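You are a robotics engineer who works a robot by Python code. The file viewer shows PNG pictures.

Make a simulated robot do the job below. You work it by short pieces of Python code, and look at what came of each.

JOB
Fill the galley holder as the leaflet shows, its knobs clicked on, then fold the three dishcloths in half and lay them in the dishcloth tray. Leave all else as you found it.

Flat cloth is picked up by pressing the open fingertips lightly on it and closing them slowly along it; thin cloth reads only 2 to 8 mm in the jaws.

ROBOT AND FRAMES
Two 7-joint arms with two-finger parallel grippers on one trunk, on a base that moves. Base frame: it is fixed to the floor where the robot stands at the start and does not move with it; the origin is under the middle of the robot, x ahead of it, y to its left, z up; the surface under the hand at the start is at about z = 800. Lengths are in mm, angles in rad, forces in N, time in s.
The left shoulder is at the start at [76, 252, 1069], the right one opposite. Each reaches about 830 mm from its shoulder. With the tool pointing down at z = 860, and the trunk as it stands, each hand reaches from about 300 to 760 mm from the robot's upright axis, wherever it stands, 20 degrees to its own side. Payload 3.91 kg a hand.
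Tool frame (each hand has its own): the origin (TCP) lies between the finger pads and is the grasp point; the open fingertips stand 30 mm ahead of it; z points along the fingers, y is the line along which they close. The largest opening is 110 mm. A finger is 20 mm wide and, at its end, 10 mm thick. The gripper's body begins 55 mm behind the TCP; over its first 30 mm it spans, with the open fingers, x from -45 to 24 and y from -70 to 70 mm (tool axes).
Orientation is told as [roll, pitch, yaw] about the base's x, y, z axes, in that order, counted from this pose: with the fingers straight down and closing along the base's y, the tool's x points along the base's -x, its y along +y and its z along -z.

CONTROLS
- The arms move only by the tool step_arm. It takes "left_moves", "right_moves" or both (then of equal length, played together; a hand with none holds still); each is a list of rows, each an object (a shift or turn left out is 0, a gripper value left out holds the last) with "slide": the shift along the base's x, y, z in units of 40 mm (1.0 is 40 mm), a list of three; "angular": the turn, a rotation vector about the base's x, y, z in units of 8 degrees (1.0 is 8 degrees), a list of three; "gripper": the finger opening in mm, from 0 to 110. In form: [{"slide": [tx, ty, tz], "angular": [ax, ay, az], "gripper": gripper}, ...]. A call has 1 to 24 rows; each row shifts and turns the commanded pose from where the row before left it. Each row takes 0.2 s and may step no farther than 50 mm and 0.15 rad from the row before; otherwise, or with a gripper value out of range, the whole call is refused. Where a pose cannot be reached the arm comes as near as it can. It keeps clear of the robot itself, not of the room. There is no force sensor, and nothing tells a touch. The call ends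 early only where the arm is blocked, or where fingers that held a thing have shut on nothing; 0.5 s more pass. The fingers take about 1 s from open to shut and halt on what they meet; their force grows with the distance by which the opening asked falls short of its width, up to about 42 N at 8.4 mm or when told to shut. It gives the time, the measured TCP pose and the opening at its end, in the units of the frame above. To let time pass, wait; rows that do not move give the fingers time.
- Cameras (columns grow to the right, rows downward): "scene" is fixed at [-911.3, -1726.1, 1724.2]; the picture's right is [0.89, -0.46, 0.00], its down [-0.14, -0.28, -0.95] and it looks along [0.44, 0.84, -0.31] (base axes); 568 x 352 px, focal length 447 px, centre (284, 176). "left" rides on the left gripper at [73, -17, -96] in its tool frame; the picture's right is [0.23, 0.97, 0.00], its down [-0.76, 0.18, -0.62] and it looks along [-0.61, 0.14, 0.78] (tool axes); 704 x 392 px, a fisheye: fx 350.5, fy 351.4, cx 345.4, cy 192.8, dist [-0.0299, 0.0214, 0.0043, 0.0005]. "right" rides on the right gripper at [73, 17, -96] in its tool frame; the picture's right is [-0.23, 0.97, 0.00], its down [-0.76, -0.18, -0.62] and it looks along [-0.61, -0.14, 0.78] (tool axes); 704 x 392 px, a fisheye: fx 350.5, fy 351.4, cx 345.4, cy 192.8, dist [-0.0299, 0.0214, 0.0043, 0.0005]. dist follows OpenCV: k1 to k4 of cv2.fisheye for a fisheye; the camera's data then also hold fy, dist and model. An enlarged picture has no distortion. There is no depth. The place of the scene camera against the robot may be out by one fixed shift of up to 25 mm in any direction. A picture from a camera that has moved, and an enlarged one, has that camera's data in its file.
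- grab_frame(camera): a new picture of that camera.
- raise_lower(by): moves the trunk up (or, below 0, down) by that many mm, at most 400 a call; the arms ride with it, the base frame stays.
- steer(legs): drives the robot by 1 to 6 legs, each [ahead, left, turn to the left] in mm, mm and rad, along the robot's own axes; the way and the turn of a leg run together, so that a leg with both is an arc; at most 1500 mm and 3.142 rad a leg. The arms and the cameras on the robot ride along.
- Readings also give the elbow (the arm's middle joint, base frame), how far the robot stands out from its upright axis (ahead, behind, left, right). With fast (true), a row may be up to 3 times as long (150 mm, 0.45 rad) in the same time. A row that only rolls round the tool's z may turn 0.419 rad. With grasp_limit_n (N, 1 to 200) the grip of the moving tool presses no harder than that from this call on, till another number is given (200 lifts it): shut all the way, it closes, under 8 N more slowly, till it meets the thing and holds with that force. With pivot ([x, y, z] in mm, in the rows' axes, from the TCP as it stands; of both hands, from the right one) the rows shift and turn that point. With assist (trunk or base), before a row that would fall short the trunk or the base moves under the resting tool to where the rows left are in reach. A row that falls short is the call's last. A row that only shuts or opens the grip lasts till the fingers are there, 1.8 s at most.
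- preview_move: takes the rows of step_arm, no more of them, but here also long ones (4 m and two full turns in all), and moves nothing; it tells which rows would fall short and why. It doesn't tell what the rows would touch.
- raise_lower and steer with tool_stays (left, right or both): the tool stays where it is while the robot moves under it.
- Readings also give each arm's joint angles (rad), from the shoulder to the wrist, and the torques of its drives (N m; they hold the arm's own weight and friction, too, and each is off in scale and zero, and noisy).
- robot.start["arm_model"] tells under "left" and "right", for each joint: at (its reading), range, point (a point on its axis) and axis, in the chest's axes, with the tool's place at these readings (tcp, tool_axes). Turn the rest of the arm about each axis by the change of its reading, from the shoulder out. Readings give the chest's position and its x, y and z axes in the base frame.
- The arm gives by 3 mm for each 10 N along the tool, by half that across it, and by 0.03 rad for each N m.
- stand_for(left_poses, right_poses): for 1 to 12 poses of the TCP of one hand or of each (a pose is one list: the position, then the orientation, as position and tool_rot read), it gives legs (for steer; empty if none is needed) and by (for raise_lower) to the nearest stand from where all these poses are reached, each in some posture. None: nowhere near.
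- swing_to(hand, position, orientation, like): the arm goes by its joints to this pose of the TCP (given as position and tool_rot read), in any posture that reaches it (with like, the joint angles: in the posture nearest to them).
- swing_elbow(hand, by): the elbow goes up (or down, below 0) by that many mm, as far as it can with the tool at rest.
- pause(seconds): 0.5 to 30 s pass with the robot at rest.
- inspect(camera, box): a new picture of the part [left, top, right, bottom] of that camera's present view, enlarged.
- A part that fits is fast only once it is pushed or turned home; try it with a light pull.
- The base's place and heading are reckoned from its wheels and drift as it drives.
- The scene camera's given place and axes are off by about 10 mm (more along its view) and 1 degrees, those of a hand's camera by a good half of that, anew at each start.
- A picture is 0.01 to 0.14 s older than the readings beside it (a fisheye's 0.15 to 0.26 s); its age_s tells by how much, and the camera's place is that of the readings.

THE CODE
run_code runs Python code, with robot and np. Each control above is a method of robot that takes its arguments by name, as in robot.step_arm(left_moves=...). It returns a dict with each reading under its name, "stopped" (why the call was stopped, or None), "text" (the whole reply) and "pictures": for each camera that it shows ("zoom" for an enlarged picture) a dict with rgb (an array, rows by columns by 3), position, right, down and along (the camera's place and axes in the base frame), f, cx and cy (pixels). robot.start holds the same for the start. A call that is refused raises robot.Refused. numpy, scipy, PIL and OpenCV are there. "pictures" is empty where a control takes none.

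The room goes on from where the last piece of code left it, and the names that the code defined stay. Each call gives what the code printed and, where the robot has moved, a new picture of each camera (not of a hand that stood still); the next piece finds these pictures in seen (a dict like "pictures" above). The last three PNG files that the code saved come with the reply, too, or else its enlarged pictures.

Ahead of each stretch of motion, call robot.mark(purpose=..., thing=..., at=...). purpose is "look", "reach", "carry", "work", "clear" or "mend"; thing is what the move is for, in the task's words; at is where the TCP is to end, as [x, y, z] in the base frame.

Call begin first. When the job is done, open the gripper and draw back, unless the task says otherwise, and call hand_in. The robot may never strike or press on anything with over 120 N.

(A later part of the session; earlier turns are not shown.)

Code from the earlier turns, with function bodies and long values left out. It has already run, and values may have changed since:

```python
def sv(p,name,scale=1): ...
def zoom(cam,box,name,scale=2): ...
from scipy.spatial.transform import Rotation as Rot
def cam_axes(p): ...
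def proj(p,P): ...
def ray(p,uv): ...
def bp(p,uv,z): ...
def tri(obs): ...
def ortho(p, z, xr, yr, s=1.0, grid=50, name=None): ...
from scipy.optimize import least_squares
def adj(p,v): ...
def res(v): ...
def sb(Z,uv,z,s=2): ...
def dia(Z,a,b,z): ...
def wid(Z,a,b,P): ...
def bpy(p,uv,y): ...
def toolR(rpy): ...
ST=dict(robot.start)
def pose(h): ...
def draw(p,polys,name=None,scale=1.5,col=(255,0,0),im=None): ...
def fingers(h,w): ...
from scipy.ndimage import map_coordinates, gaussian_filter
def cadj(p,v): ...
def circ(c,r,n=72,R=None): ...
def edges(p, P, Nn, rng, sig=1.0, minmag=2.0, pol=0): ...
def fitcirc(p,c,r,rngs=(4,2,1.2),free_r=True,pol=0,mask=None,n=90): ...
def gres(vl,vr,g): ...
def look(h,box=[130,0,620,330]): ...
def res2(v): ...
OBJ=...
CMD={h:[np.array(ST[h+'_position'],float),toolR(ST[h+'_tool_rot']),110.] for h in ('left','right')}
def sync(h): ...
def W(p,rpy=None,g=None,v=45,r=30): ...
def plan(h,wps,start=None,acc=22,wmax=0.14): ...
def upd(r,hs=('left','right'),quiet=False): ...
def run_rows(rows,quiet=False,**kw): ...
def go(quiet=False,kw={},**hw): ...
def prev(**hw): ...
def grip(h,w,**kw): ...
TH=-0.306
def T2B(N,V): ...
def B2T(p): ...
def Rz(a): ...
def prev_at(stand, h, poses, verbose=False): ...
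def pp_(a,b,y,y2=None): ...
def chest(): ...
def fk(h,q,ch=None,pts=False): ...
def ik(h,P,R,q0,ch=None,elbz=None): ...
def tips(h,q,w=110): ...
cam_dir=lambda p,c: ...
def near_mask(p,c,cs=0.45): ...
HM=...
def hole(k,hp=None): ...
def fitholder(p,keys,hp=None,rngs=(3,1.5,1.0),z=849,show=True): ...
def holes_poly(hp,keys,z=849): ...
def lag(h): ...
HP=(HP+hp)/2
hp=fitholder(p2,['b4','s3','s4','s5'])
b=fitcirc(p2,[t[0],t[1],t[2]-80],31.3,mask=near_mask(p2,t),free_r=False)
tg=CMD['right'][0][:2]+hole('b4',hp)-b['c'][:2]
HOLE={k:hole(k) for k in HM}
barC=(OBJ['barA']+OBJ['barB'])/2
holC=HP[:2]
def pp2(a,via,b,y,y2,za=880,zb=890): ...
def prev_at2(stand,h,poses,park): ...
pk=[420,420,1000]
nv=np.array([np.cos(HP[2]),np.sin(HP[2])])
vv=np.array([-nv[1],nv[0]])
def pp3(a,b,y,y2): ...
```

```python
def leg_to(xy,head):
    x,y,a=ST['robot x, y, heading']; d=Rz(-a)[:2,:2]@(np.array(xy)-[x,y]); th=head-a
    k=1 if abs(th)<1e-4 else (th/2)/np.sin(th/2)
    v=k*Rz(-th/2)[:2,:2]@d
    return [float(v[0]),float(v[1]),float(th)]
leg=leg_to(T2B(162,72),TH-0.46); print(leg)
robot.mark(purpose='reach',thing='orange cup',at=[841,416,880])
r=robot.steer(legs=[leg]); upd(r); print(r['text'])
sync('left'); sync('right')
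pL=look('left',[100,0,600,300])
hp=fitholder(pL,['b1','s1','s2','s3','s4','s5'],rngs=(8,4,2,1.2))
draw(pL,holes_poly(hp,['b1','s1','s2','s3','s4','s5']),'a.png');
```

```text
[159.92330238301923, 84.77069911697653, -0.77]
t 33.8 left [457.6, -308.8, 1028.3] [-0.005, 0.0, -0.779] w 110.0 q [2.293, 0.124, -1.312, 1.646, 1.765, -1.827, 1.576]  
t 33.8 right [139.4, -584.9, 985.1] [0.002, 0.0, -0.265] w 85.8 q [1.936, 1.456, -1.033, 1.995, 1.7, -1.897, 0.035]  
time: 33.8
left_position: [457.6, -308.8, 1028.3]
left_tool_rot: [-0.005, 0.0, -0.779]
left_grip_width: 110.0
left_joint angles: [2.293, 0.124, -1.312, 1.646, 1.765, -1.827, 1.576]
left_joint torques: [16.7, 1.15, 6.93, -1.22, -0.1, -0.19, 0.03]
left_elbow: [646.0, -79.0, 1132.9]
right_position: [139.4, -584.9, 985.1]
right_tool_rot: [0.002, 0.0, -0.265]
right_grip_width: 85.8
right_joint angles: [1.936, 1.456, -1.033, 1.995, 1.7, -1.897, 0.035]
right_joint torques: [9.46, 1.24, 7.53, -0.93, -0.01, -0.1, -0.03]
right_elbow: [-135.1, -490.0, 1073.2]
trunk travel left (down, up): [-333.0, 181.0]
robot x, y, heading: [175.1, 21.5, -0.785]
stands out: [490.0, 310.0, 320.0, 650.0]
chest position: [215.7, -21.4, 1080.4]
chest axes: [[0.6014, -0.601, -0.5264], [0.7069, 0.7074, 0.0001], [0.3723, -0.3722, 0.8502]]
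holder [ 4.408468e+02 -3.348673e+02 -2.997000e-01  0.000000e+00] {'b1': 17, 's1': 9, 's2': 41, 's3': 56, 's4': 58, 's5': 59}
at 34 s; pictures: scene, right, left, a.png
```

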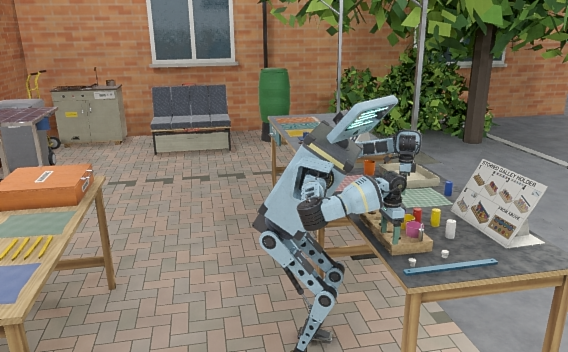

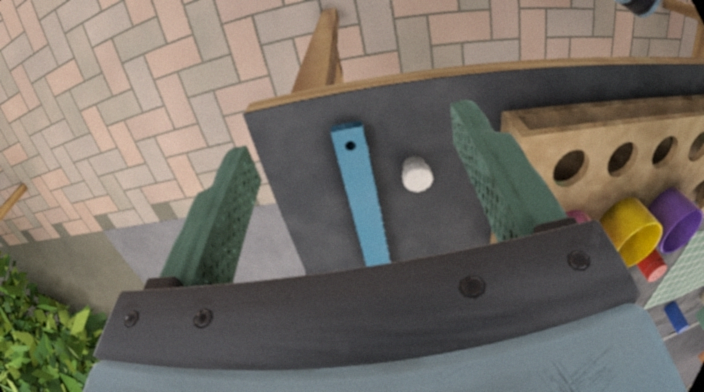

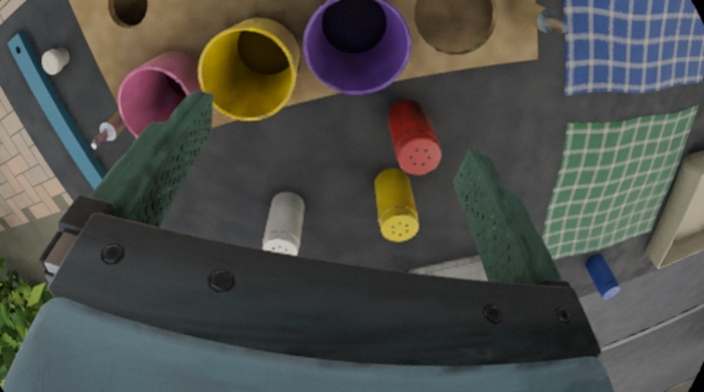

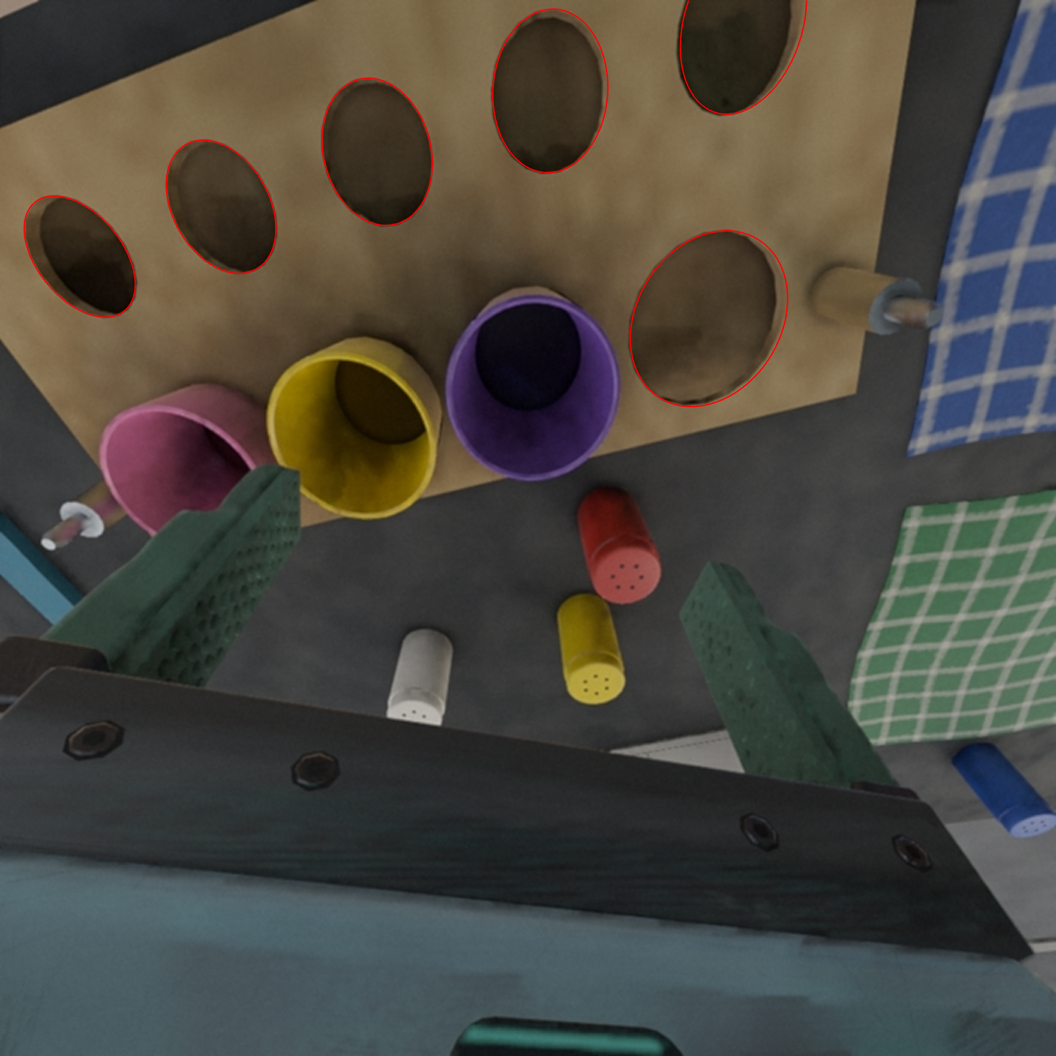

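```python
HPL=hp.copy()
pp=OBJ['orange']
wp=[W([*T2B(740,250),1010],r=200),W([*pp,962],TH,g=96)]
prev(left=wp+[W([*pp,880])])
go(left=wp)
p1=look('left',[150,0,540,300])
f=fitcirc(p1,[*pp,882],36.5,rngs=(10,5,2.0,1.2),free_r=False); print(f['c'],f['r'],f['n'])
draw(p1,[circ(f['c'],f['r'])],'b.png');
pOr=look('left',[0,0,704,392]); 
```

```text
{'left': 22} every row is in reach
t 38.4 left [841.6, 416.1, 961.6] [0.0, 0.002, -0.304] w 96.0 q [1.955, 2.04, -1.265, 1.447, 1.628, -1.735, -0.094]  
[839.91430407 414.75572789 882.        ] 36.5 52
at 38 s; pictures: scene, left, b.png
```

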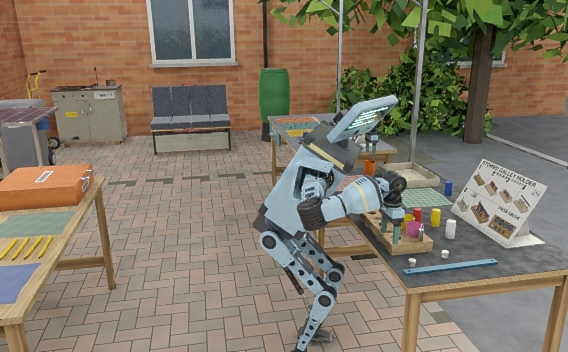

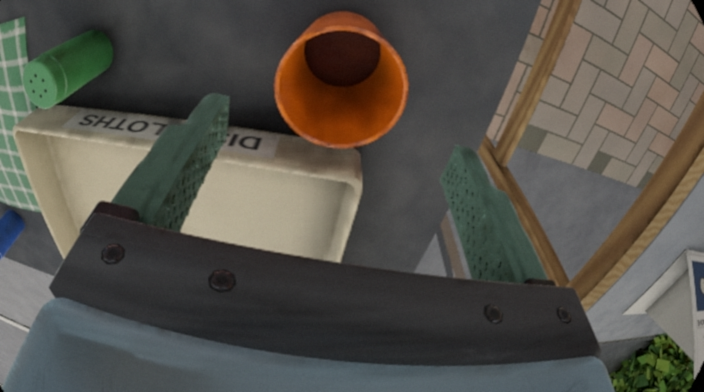

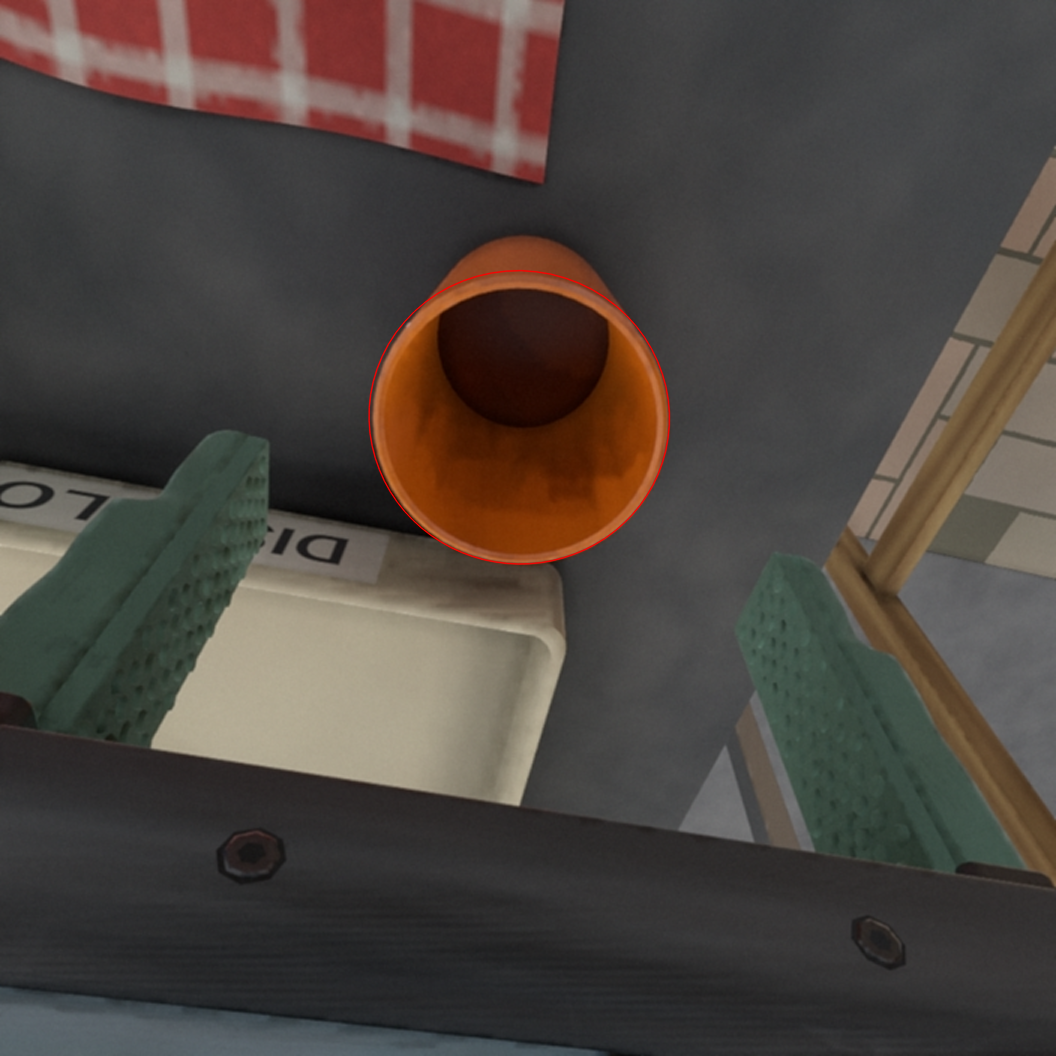

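```python
f=fitcirc(p1,f['c'],36.2,rngs=(1.5,1.0)); print(f['c'],f['r'],f['n'])
pp=f['c'][:2].copy()
YL=TH-0.85
go(left=[W([*pp,925],r=10),W([*pp,880],v=25)],quiet=True)
grip('left',0,grasp_limit_n=20)
h1=hole('b1',HPL)
robot.mark(purpose='carry',thing='orange cup',at=[*map(float,h1),891])
wp=[W([*pp,985],TH,r=30),W([*T2B(720,250),985],r=200),W([*(h1+nv*90),972],YL,r=50),W([*h1,952])]
prev(left=wp+[W([*h1,890])])
go(left=wp)
p2=look('left',[140,0,560,300]); t,R=pose('left')
hp=fitholder(p2,['b1','s1','s2','s3'],HPL)
b=fitcirc(p2,[t[0],t[1],t[2]-80],31.3,mask=near_mask(p2,t),free_r=False); print('bottom',b['c'],b['n'],'hole',hole('b1',hp))
draw(p2,holes_poly(hp,['b1','s1','s2','s3'])+[circ(b['c'],31.3),circ(t+[0,0,2],36.6)],'a.png');
```

```text
[840.26299984 415.0379437  882.        ] 36.008904264673546 88
t 41.6 left [840.8, 414.9, 880.2] [0.002, 0.002, -0.302] w 70.1 q [1.997, 2.053, -1.527, 1.489, 1.634, -1.508, -0.082]  
{'left': 23} every row is in reach
t 46.4 left [478.1, -217.1, 951.4] [0.002, 0.0, -1.155] w 70.0 q [2.187, 0.393, -1.412, 2.084, 1.712, -1.703, 1.335]  
holder [ 4.379655e+02 -3.335436e+02 -2.983000e-01 -2.528000e-01] {'b1': 6, 's1': 9, 's2': 59, 's3': 6}
bottom [ 478.14087173 -218.75002167  871.4       ] 30 hole [ 474.38004494 -215.11564236]
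at 46 s; pictures: scene, left, a.png
```

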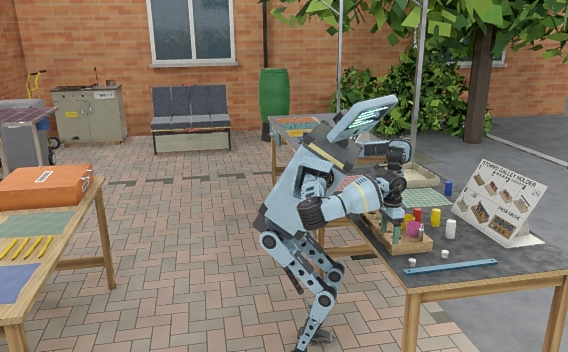

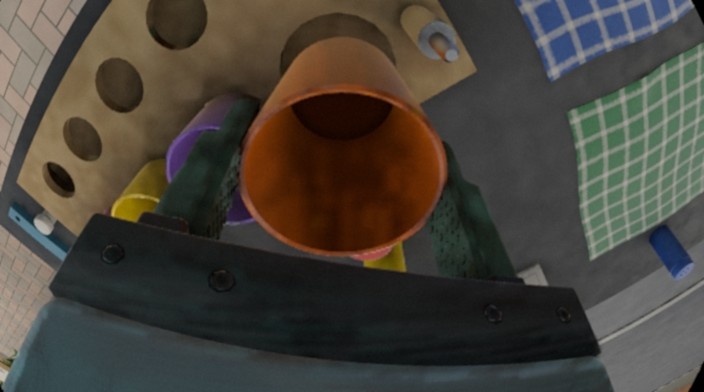

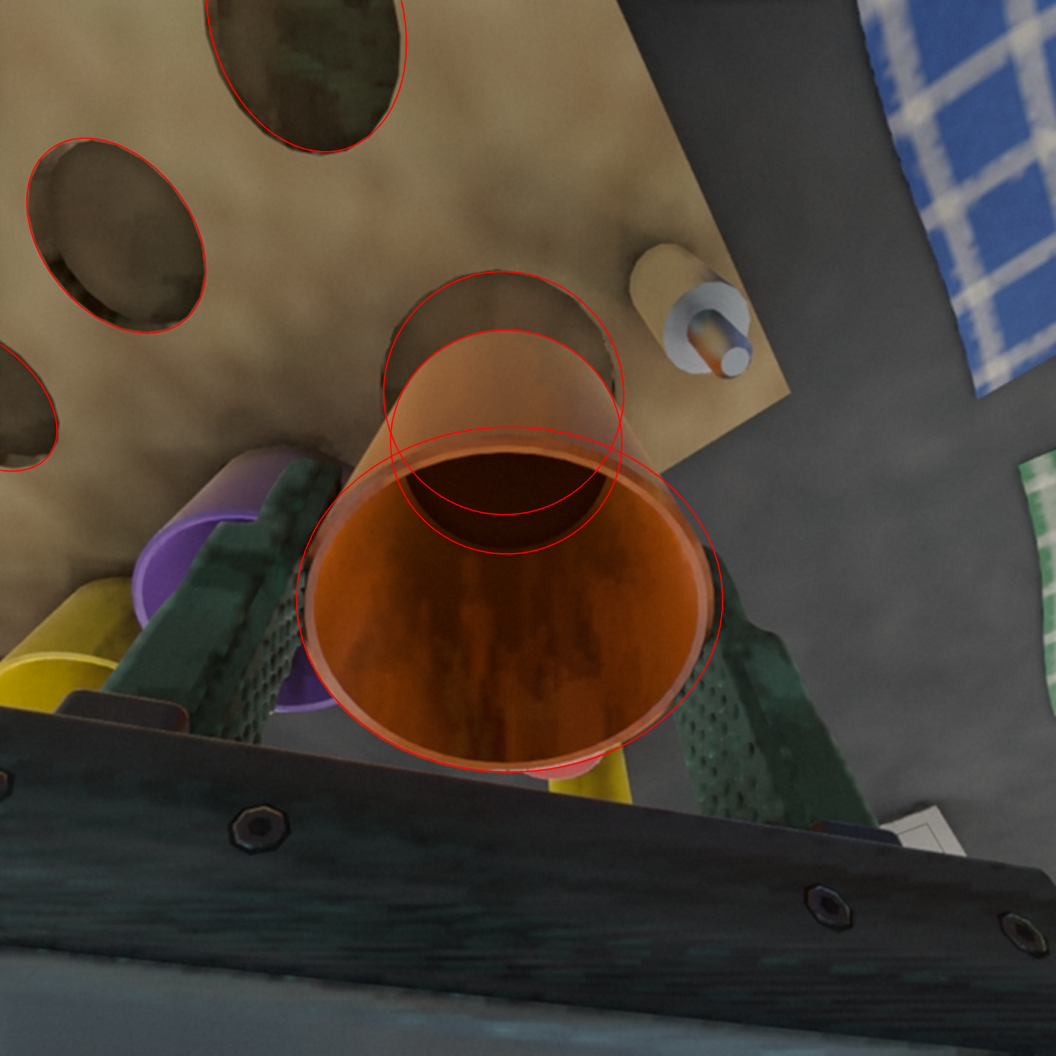

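```python
def fitholder(p,keys,hp=None,rngs=(4,2.5,1.5,1.0),z=849,show=True):
    hp=np.array(HP if hp is None else hp,float)
    if len(hp)==3: hp=np.r_[hp,z]
    h00=hp.copy(); o=np.array(p['position'])
    for rng in rngs:
        D=[];K=[]
        for k in keys:
            r=35 if k[0]=='b' else 21.25; c=np.r_[hole(k,hp),hp[3]]; P=circ(c,r,60)[:-1]
            for _,uv in edges(p,P,(P-c)/r,rng,pol=1): D.append(ray(p,uv)); K.append(k)
        D=np.array(D); M=np.array([HM[k] for k in K]); rr=np.array([35 if k[0]=='b' else 21.25 for k in K])
        f=lambda v: np.linalg.norm(o[:2]+D[:,:2]*((v[3]-o[2])/D[:,2:3])-(v[:2]+M@Rz(v[2])[:2,:2].T),axis=1)-rr
        s=least_squares(lambda v:np.r_[f(v),(v[2]-h00[2])*20,(v[3]-h00[3])*0.1],hp,loss='cauchy',f_scale=0.3 if rng<2 else 0.7,x_scale=[1,1,0.01,1]); hp=s.x
    ok=np.abs(f(s.x))<0.6
    if show: print('holder',[round(float(a),4 if i==2 else 1) for i,a in enumerate(s.x)],{k:int(sum(o_ for o_,kk in zip(ok,K) if kk==k)) for k in keys})
    return hp
def holes_poly(hp,keys): return [circ([*hole(k,hp),hp[3] if len(hp)>3 else 849],35 if k[0]=='b' else 21.25) for k in keys]
def z_from_r(p,f,r):
    o=np.array(p['position']); return o+(f['c']-o)*r/f['r']
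hp=fitholder(p2,['b1','s1','s2','s3'],np.r_[hp[:3],846])
hpL0=fitholder(pL,['b1','s1','s2','s3','s4','s5'],HPL)
g=fitcirc(p2,t+[0,0,-1],36.5,rngs=(1.2,1.0)); rim=z_from_r(p2,g,36.5); print('rim',g['c'],g['r'],g['n'],rim,t)
b=fitcirc(p2,[t[0],t[1],rim[2]-82],31.3,mask=near_mask(p2,t),free_r=False); print('bottom',b['c'],b['n'],'hole',hole('b1',hp))
draw(p2,holes_poly(hp,['b1','s1','s2','s3'])+[circ(b['c'],31.3),circ(g['c'],g['r'])],'a.png');
```

```text
holder [436.9, -335.1, -0.2973, 845.2] {'b1': 33, 's1': 34, 's2': 59, 's3': 24}
holder [440.5, -335.4, -0.2995, 847.3] {'b1': 57, 's1': 34, 's2': 48, 's3': 58, 's4': 59, 's5': 59}
rim [ 478.34579117 -217.9945173   950.4       ] 36.067848086593656 53 [ 478.86422528 -218.68452268  949.2505752 ] [ 478.1 -217.1  951.4]
bottom [ 478.65530032 -219.44999177  867.2505752 ] 30 hole [ 473.20497401 -216.60694603]
at 46 s; pictures: a.png
```

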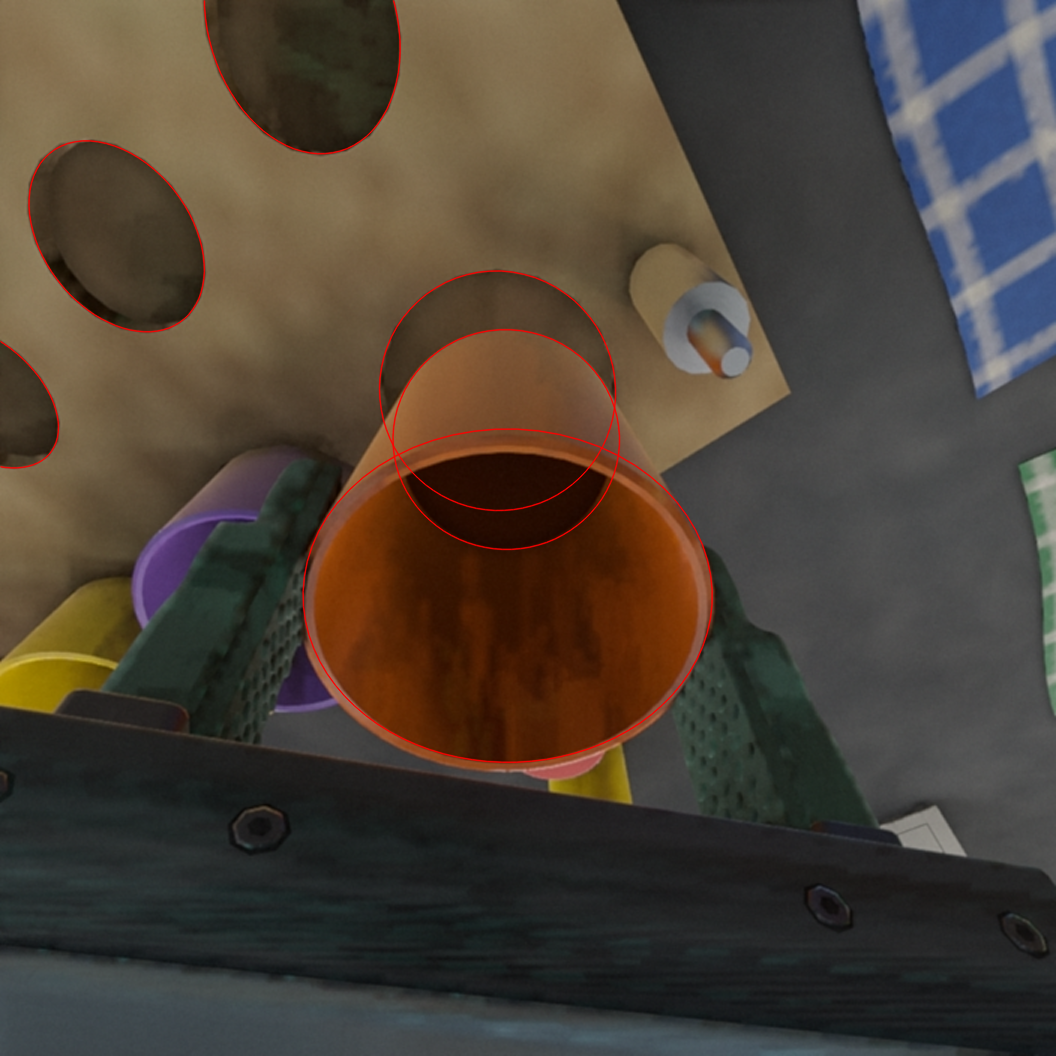

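```python
tg=CMD['left'][0][:2]+hole('b1',hp)-b['c'][:2]; dzb=b['c'][2]-t[2]; off=b['c'][:2]-t[:2]
go(left=[W([*tg,934],v=20)])
p2=look('left',[140,0,560,300]); t,R=pose('left')
hp=fitholder(p2,['b1','s1','s2','s3'],hp,rngs=(2,1.5,1))
b=fitcirc(p2,[*(t[:2]+off),t[2]+dzb],31.3,mask=near_mask(p2,t),free_r=False,rngs=(1.5,1)); print('bottom',b['c'],b['n'],'hole',hole('b1',hp))
draw(p2,holes_poly(hp,['b1','s1','s2','s3'])+[circ(b['c'],31.3)],'a.png');
```

```text
t 47.2 left [472.6, -214.2, 934.1] [0.002, 0.0, -1.155] w 70.0 q [2.157, 0.389, -1.435, 2.108, 1.674, -1.682, 1.358]  
holder [439.4, -335.1, -0.2773, 843.8] {'b1': 20, 's1': 4, 's2': 9, 's3': 6}
bottom [ 472.93757616 -216.71709788  849.9505752 ] 30 hole [ 473.34924959 -215.96589237]
at 47 s; pictures: scene, left, a.png
```

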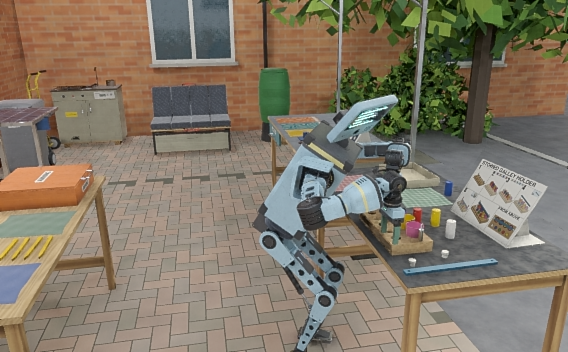

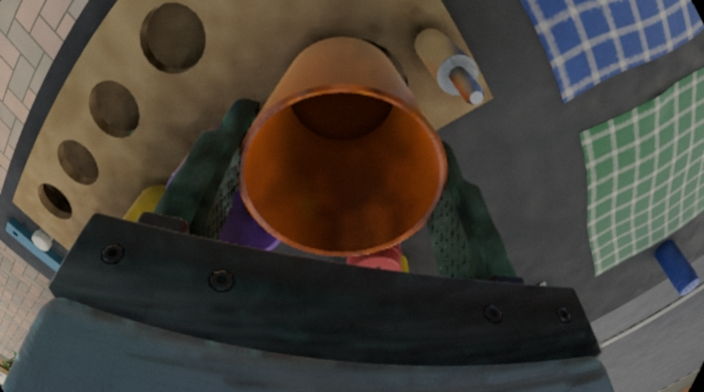

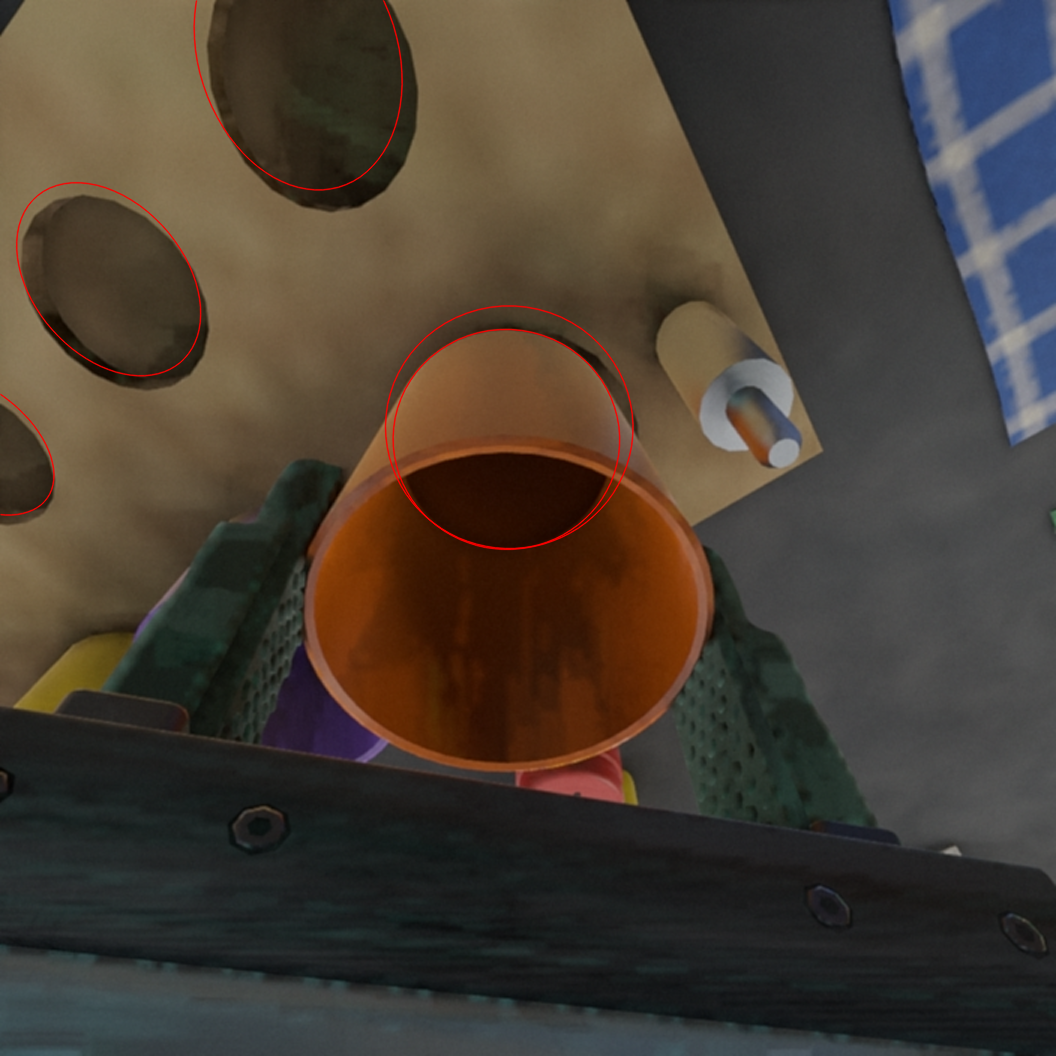

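```python
pa=look('left',[140,0,560,300]); print(pa['raw']['age_s'],pa['position'])
ha=fitholder(pa,['b1','s1','s2','s3'],np.r_[HPL,847.3],rngs=(5,3,1.5,1))
hb=fitholder(p2,['b1','s1','s2','s3'],np.r_[HPL,847.3],rngs=(5,3,1.5,1))
r=robot.pause(seconds=0.5); upd(r,['left'])
pb=look('left',[140,0,560,300]); print(pb['raw']['age_s'],pb['position'])
hp=fitholder(pb,['b1','s1','s2','s3'],np.r_[HPL,847.3],rngs=(5,3,1.5,1))
b=fitcirc(pb,[*(t[:2]+off),t[2]+dzb],31.3,mask=near_mask(pb,t),free_r=False,rngs=(1.5,1)); print('bottom',b['c'],b['n'],'hole',hole('b1',hp))
draw(pb,holes_poly(hp,['b1','s1','s2','s3'])+[circ(b['c'],31.3)],'a.png');
```

```text
0.171 [ 429.5759746  -157.70697649 1029.12823615]
holder [440.9, -336.8, -0.2982, 847.9] {'b1': 17, 's1': 42, 's2': 60, 's3': 23}
holder [441.0, -336.8, -0.2981, 847.9] {'b1': 16, 's1': 42, 's2': 60, 's3': 23}
t 47.7 left [472.7, -214.2, 933.7] [0.002, 0.0, -1.155] w 70.0 q [2.157, 0.389, -1.436, 2.108, 1.674, -1.682, 1.358]  
0.182 [ 429.57551051 -157.70762722 1028.72835901]
holder [441.0, -336.8, -0.2983, 847.5] {'b1': 19, 's1': 42, 's2': 60, 's3': 23}
bottom [ 472.90540598 -216.62889679  849.9505752 ] 30 hole [ 477.38322359 -218.39322816]
at 48 s; pictures: scene, a.png
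```

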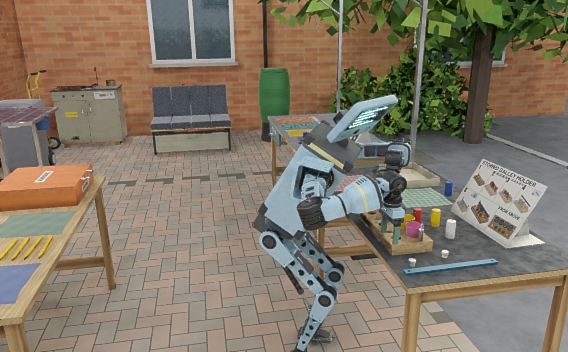

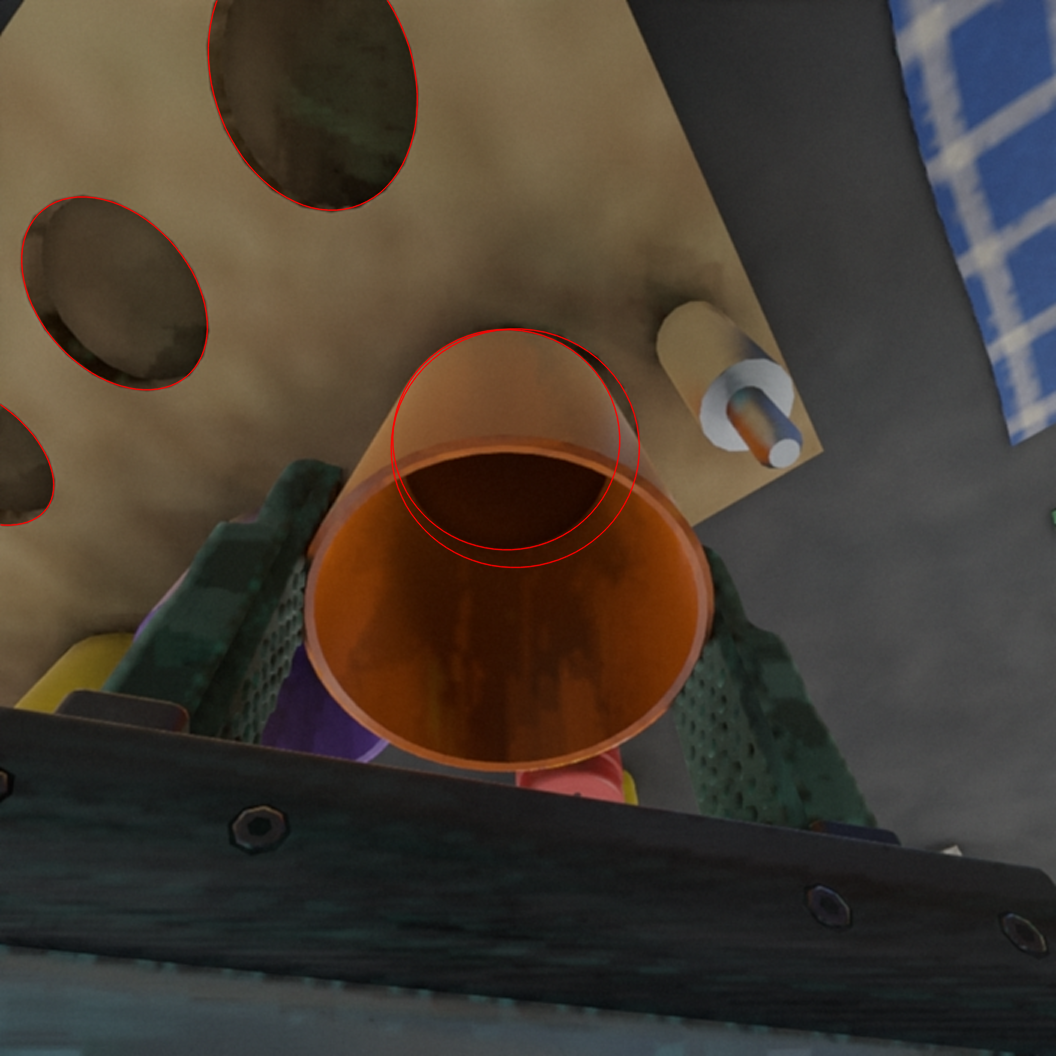

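```python
def go(quiet=False,kw={},settle=0,**hw):
    rows={};ends={}
    for h,w in hw.items():
        rows[h],ends[h]=plan(h,w); rows[h]=rows[h]+[{'slide':[0,0,0]}]*settle
    r=run_rows(rows,quiet,**kw)
    for h in hw: CMD[h]=ends[h]
    return r
HPL=hp.copy()
tg=CMD['left'][0][:2]+hole('b1',hp)-b['c'][:2]
go(left=[W([*tg,934],v=6,r=1.5),W([*tg,892.5],v=12)])
p3=look('left',[140,0,560,300]); sv(p3,'a.png')
robot.mark(purpose='clear',thing='orange cup',at=[*map(float,tg),960])
grip('left',86)
pp=bp(pOr,[0,0],878)*0+np.r_[OBJ['green'],878]; pp=pp[:2]
robot.mark(purpose='reach',thing='green shaker',at=[float(pp[0]),float(pp[1]),880])
wp=[W([*tg,972],YL,r=20),W([*T2B(680,170),965],r=150),W([*pp,945],TH-0.3,g=66)]
prev(left=wp+[W([*pp,880])])
go(left=wp,settle=2)
p1=look('left',[230,0,460,220])
f=fitcirc(p1,[*pp,877],18.5,rngs=(6,3,1.5,1.0)); print(f['c'],f['r'],f['n'])
draw(p1,[circ(f['c'],f['r'])],'b.png');
```

```text
t 48.9 left [477.3, -215.8, 892.2] [0.002, 0.0, -1.155] w 70.0 q [2.084, 0.401, -1.499, 2.112, 1.569, -1.641, 1.339]  
t 49.5 left [477.3, -215.8, 892.1] [0.002, 0.0, -1.155] w 86.0 q [2.084, 0.401, -1.499, 2.114, 1.569, -1.641, 1.339]  
{'left': 17} every row is in reach
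t 53.1 left [800.9, 199.7, 944.6] [-0.004, 0.002, -0.606] w 65.9 q [2.098, 1.85, -1.349, 1.97, 1.658, -1.747, 0.309]  
[799.46493719 202.05339423 877.        ] 20.116364974489105 50
at 53 s; pictures: scene, left, a.png, b.png
```

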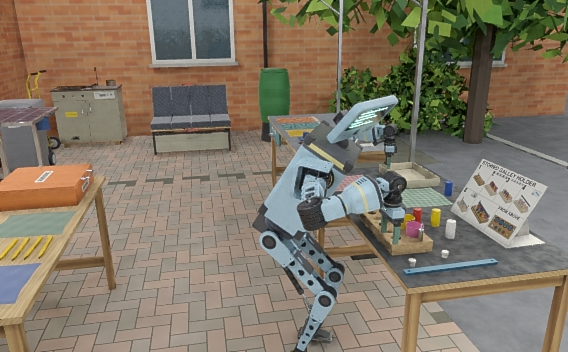

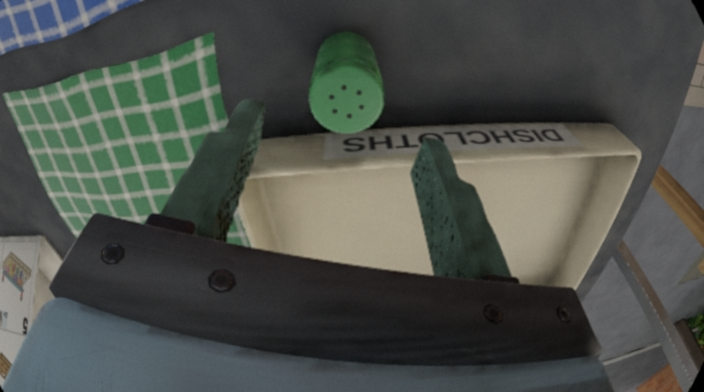

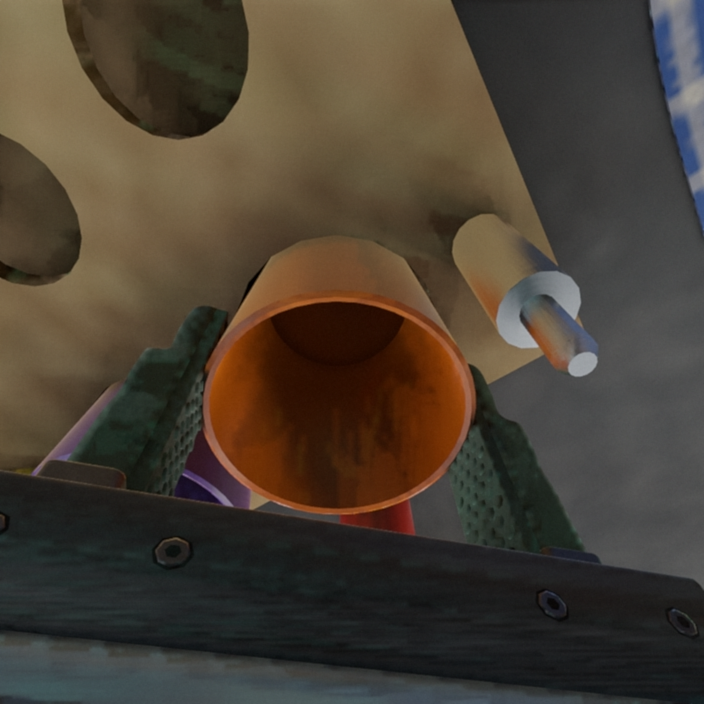

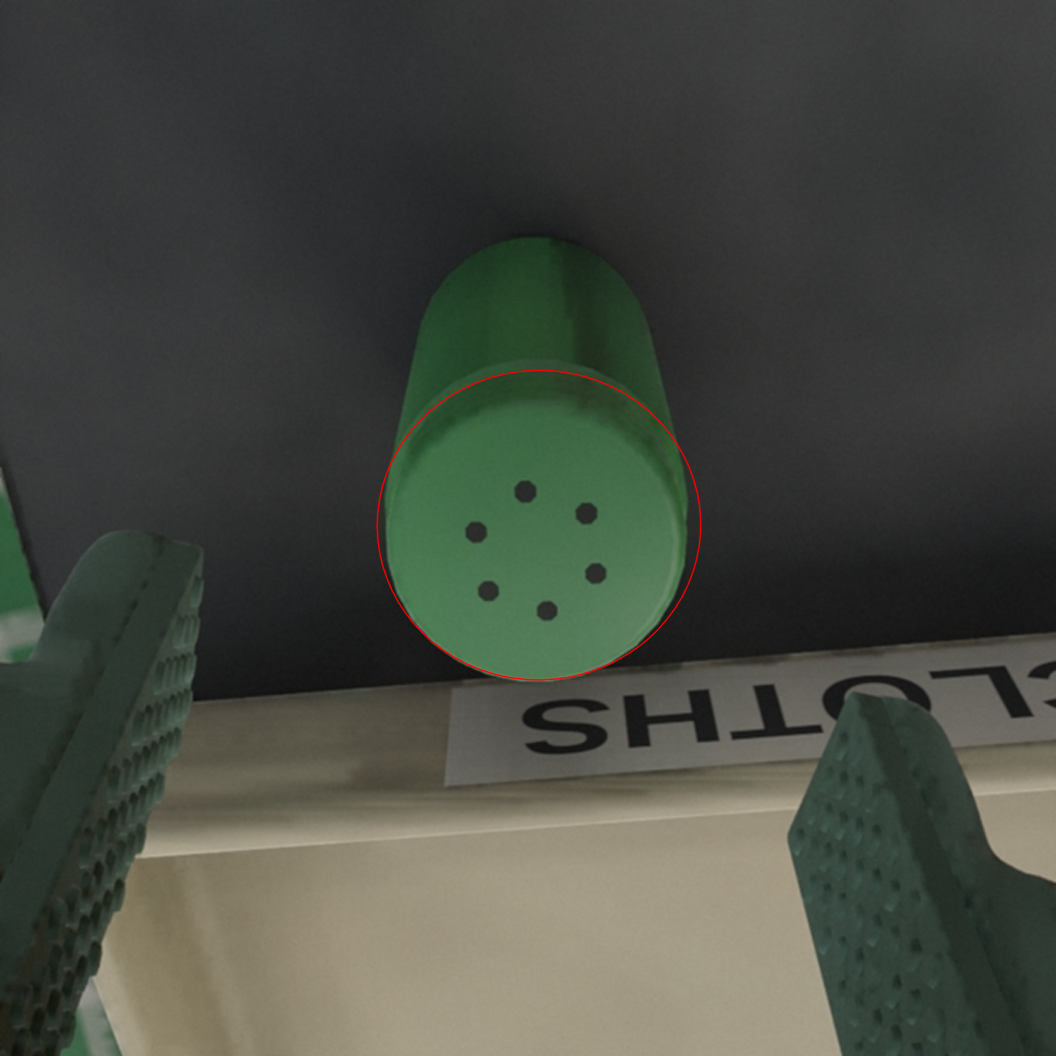

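```python
from scipy import ndimage as ndi
def dots(p,c,z,rad=15):
    s=12; xs=np.arange(-rad,rad,1/s); X,Y=np.meshgrid(xs,xs,indexing='ij')
    uv=proj(p,np.stack([c[0]+X.ravel(),c[1]+Y.ravel(),np.full(X.size,z)],1))
    g=np.asarray(p['rgb']).astype(float).max(2)
    im=map_coordinates(g,[uv[:,1]-0.5,uv[:,0]-0.5],order=1,mode='nearest').reshape(X.shape)
    d=ndi.grey_closing(im,size=(4*s,4*s))-gaussian_filter(im,2)
    lab,n=ndi.label(d>0.5*np.percentile(d,99.3)); out=[]
    for i in range(1,n+1):
        m=lab==i; a=m.sum()/s**2
        if 2<a<12:
            e=np.linalg.eigvalsh(np.cov(np.stack([X[m],Y[m]])))
            if e[1]/e[0]<2: out.append([c[0]+X[m].mean(),c[1]+Y[m].mean()])
    Q=np.array(out)
    if len(Q)<4: return None
    s_=least_squares(lambda v:np.linalg.norm(Q-v[:2],axis=1)-v[2],[*Q.mean(0),8],loss='cauchy',f_scale=0.3)
    return dict(c=np.r_[s_.x[:2],z],r=s_.x[2],n=len(Q),res=np.abs(s_.fun).max())
d=dots(p1,f['c'],876.5); print(d)
for zb in (798.5,):
    b=fitcirc(p1,[*d['c'][:2],zb],19.8,mask=near_mask(p1,d['c'],0.25),free_r=True,rngs=(2,1.2),n=180); print(b['c'],b['r'],b['n'])
def sil(p,c0,c1,r,t0=0.1,t1=0.75,rng=1.5):
    o=np.array(p['position']); out=[]
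    for sgn in (1,-1):
        P=[];Nn=[]
        for t_ in np.linspace(t0,t1,25):
            c=c0+(c1-c0)*t_; v=(o-c)[:2]; D=np.linalg.norm(v); a=np.arctan2(v[1],v[0])+sgn*np.arccos(r/D)
            n=np.array([np.cos(a),np.sin(a),0]); P.append(c+r*n); Nn.append(n)
        for i,uv in edges(p,P,Nn,rng):
            dd=ray(p,uv); ax=(c1-c0)/np.linalg.norm(c1-c0); w=np.cross(dd,ax); w/=np.linalg.norm(w)
            out.append((sgn,i,abs((c0-o)@w)))
    return np.array(out)
S_=sil(p1,np.r_[d['c'][:2],798.5],d['c'],19.8); print(np.round(S_[S_[:,0]>0][:,2],1),np.round(S_[S_[:,0]<0][:,2],1))
draw(p1,[circ(d['c'],d['r']),circ(b['c'],b['r']),circ(d['c'],18.5)],'b.png');
```

```text
{'c': array([801.60344785, 200.92231439, 876.5       ]), 'r': np.float64(8.037907363458583), 'n': 6, 'res': np.float64(0.007558192448794188)}
[802.10673128 200.50578201 798.5       ] 20.196079905992676 69
[20.2 20.2 20.2 20.2 20.3 20.2 20.2 20.2 20.2 20.2 20.1 20.2 20.2 20.2
 20.2 20.2 20.1 20.2 20.2 20.2 20.1 20.1 20.1 20.  20. ] [20.  19.9 19.9 19.9 20.  20.  20.  20.  20.  20.  20.  20.  20.  20.
 20.  20.  20.1 20.1 20.1 20.1 20.  20.1 20.1 20.1 20.1]
at 53 s; pictures: b.png
```

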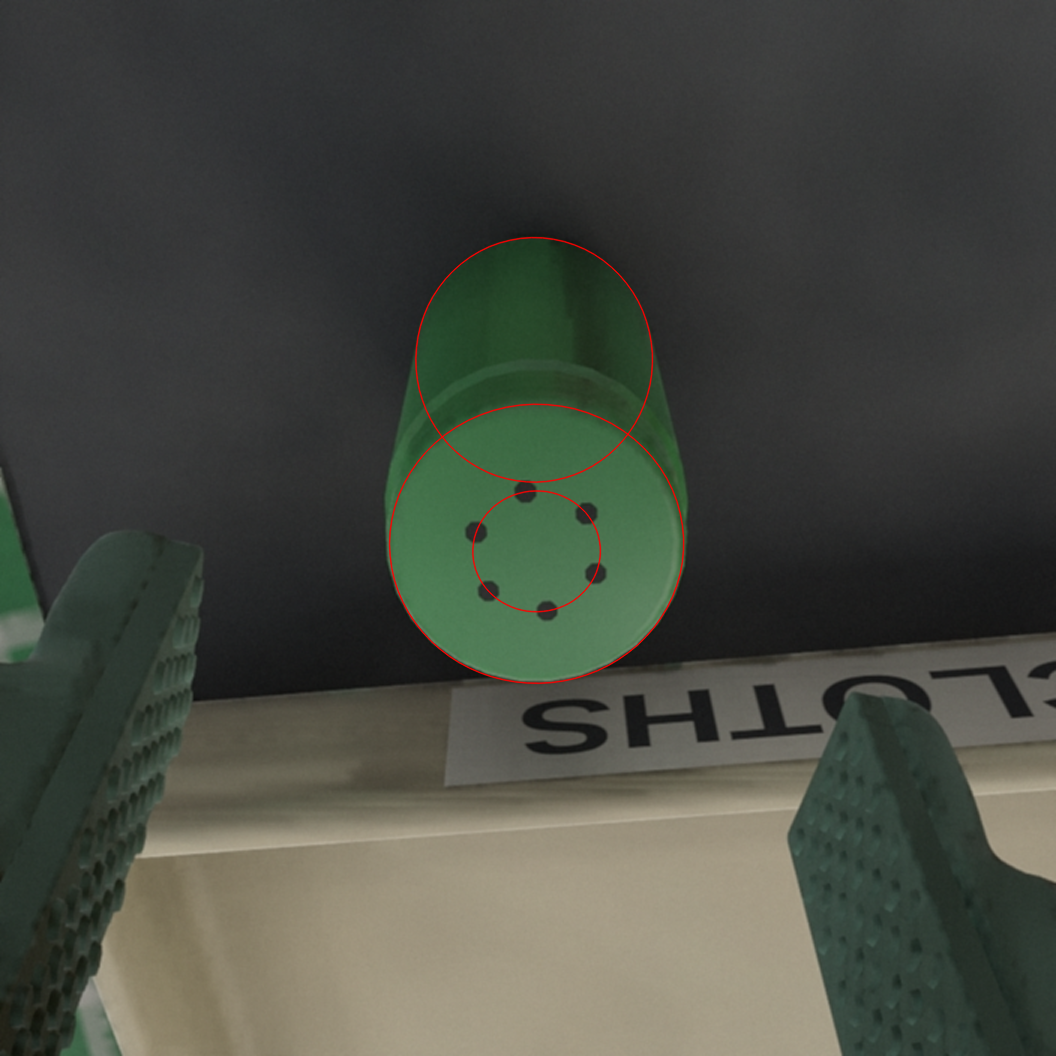

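```python
def shaker_top(p,guess,z=877.5):
    d=dots(p,guess,z,18); d=dots(p,d['c'],z); return z_from_r(p,d,8.0),d
def held_shaker(h,keys,hp0,name='a.png',box=None):
    p=look(h,box or [170,0,520,260]); t,R=pose(h)
    hp=fitholder(p,keys,hp0,rngs=(4,2.5,1.5,1))
    top,d=shaker_top(p,t,t[2]+4.5)
    zb=top[2]-78
    b=fitcirc(p,[*top[:2],zb],20,mask=near_mask(p,top,0.3),free_r=False,rngs=(2,1.2,0.8),n=180,pol=0)
    print('top',np.round(top,1),d['n'],'bottom',np.round(b['c'],1),b['n'],'tcp',t,'hole',np.round(hole(keys[0],hp),1))
    draw(p,holes_poly(hp,keys)+[circ(b['c'],20),circ(top,8)],name)
    return p,hp,top,b['c']
pp=d['c'][:2]+lag('left')[:2]*0.7
go(left=[W([*pp,915],r=10),W([*pp,873],v=25)],quiet=True)
grip('left',0,grasp_limit_n=20)
hs=hole('s3',HPL)
robot.mark(purpose='carry',thing='green shaker',at=[*map(float,hs),884])
wp=[W([*pp,982],TH-0.3,r=30),W([*(hs+nv*150+vv*40),982],YL,r=80),W([*(hs+nv*8),980],r=20),W([*hs,934],v=25)]
prev(left=wp+[W([*hs,884])])
go(left=wp,settle=2)
p2,hp,top,bot=held_shaker('left',['s3','s2','s4','s5'],HPL)
```

```text
t 56.2 left [802.3, 200.8, 872.5] [0.0, 0.002, -0.606] w 37.5 q [2.042, 1.866, -1.532, 1.986, 1.578, -1.524, 0.302]  
{'left': 23} every row is in reach
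t 61.1 left [355.1, -310.9, 933.2] [0.0, 0.0, -1.156] w 37.5 q [2.218, -0.07, -1.494, 1.73, 1.674, -1.625, 1.436]  
holder [441.8, -336.6, -0.2983, 847.3] {'s3': 32, 's2': 59, 's4': 30, 's5': 59}
top [ 354.6 -311.1  938.2] 6 bottom [ 355.2 -311.8  860.2] 70 tcp [ 355.1 -310.9  933.2] hole [ 355.3 -310. ]
at 61 s; pictures: scene, left, a.png
```

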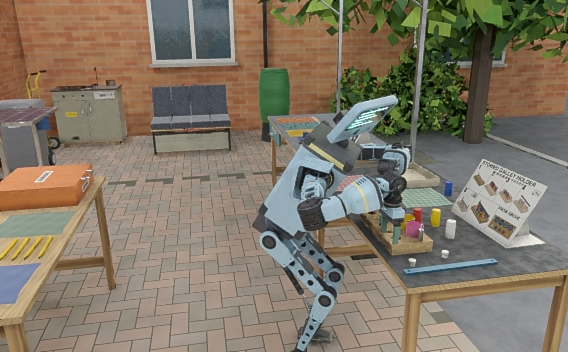

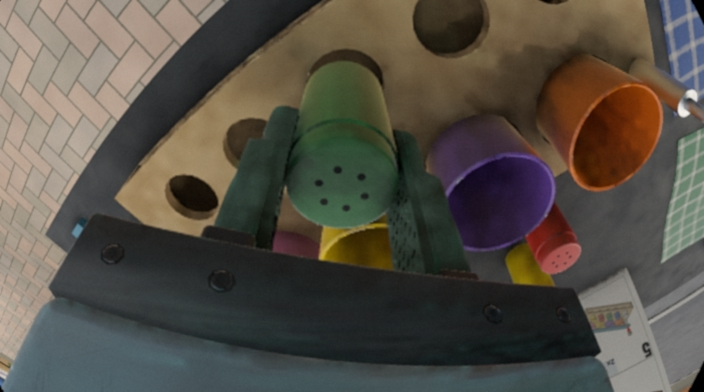

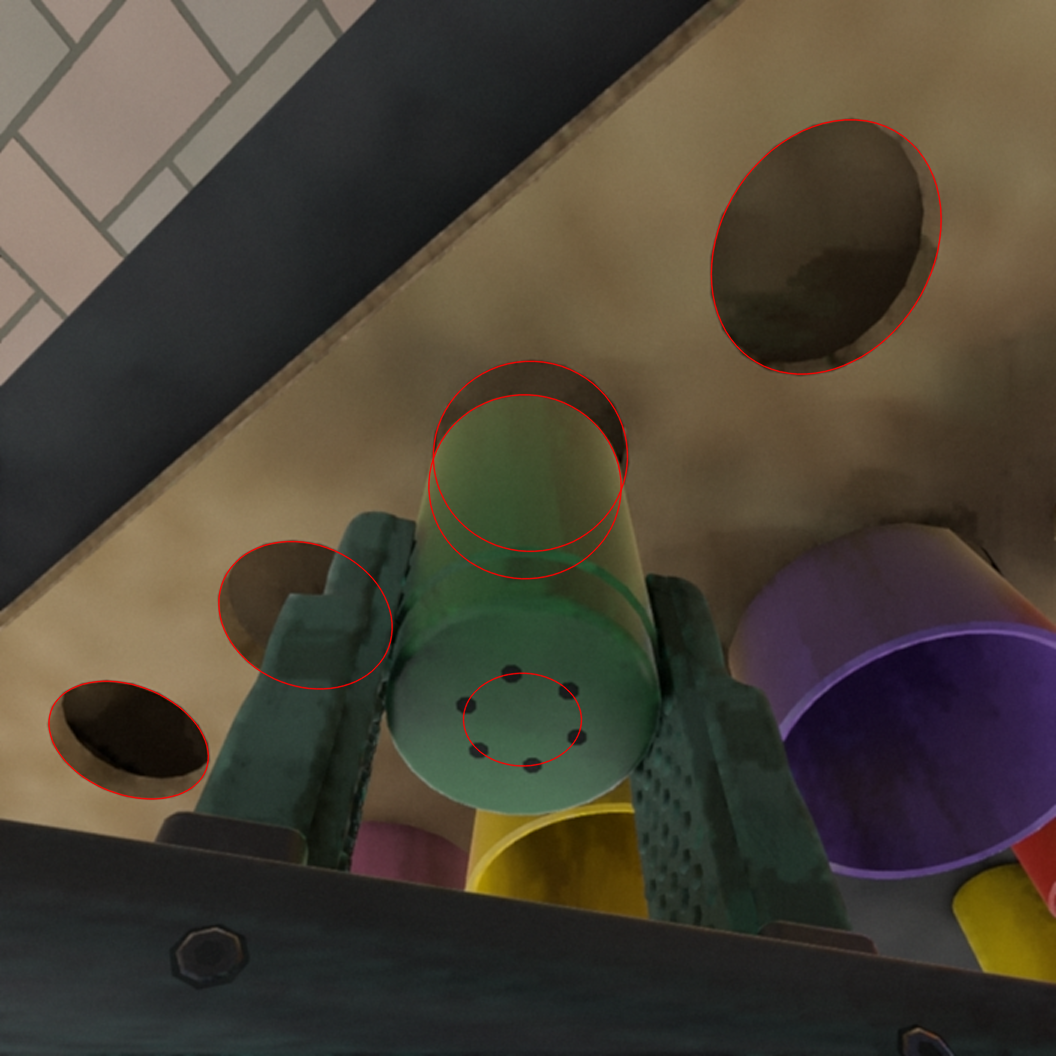

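```python
def insert(h,hp,key,bot,top,depth=38,tol=0.5):
    t,_=pose(h); want=t[:2]+hole(key,hp)-bot[:2]; gap=bot[2]-hp[3]; c=CMD[h][0].copy()
    tg=c[:2]+want-t[:2]
    go(quiet=True,**{h:[W([*tg,c[2]-gap+3],v=10)]})
    e=want-pose(h)[0][:2]; print('residual',np.round(e,2))
    wp=[]
    if np.linalg.norm(e)>tol:
        tg=tg+e; wp=[W([*tg,c[2]-gap+2.5],v=2,r=0)]
    zf=c[2]-gap-depth+0.3
    go(settle=1,**{h:wp+[W([*tg,c[2]-gap-6],v=7,r=0),W([*tg,zf],v=14)]})
    p=look(h,[170,0,520,260]); t2,_=pose(h)
    top2,_=shaker_top(p,t2+top-t,t2[2]+top[2]-t[2]); slip=(top2-t2)-(top-t); print('slip',np.round(slip,1),'top above plate',round(top2[2]-hp[3],1))
    sv(p,'a.png'); assert abs(top2[2]-hp[3]-40)<3
    return tg
HPL=hp.copy()
tg=insert('left',hp,'s3',bot,top)
robot.mark(purpose='clear',thing='green shaker',at=[*map(float,tg),950])
grip('left',54,quiet=True)
pp=OBJ['blue']
robot.mark(purpose='reach',thing='blue shaker',at=[float(pp[0]),float(pp[1]),873])
wp=[W([*tg,955],YL,r=25),W([*(tg+nv*200+vv*60),960],r=100),W([*pp,942],TH-0.1,g=66)]
prev(left=wp+[W([*pp,873]),W([*pp,940])])
```

```text
residual [-0.55  0.31]
t 63.1 left [354.8, -308.9, 884.6] [0.0, 0.0, -1.156] w 37.5 q [2.152, -0.066, -1.587, 1.751, 1.595, -1.55, 1.447]  
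slip [ 0.  -0.  -0.2] top above plate 42.1
{'left': 20} every row is in reach
at 64 s; pictures: scene, left, a.png
```

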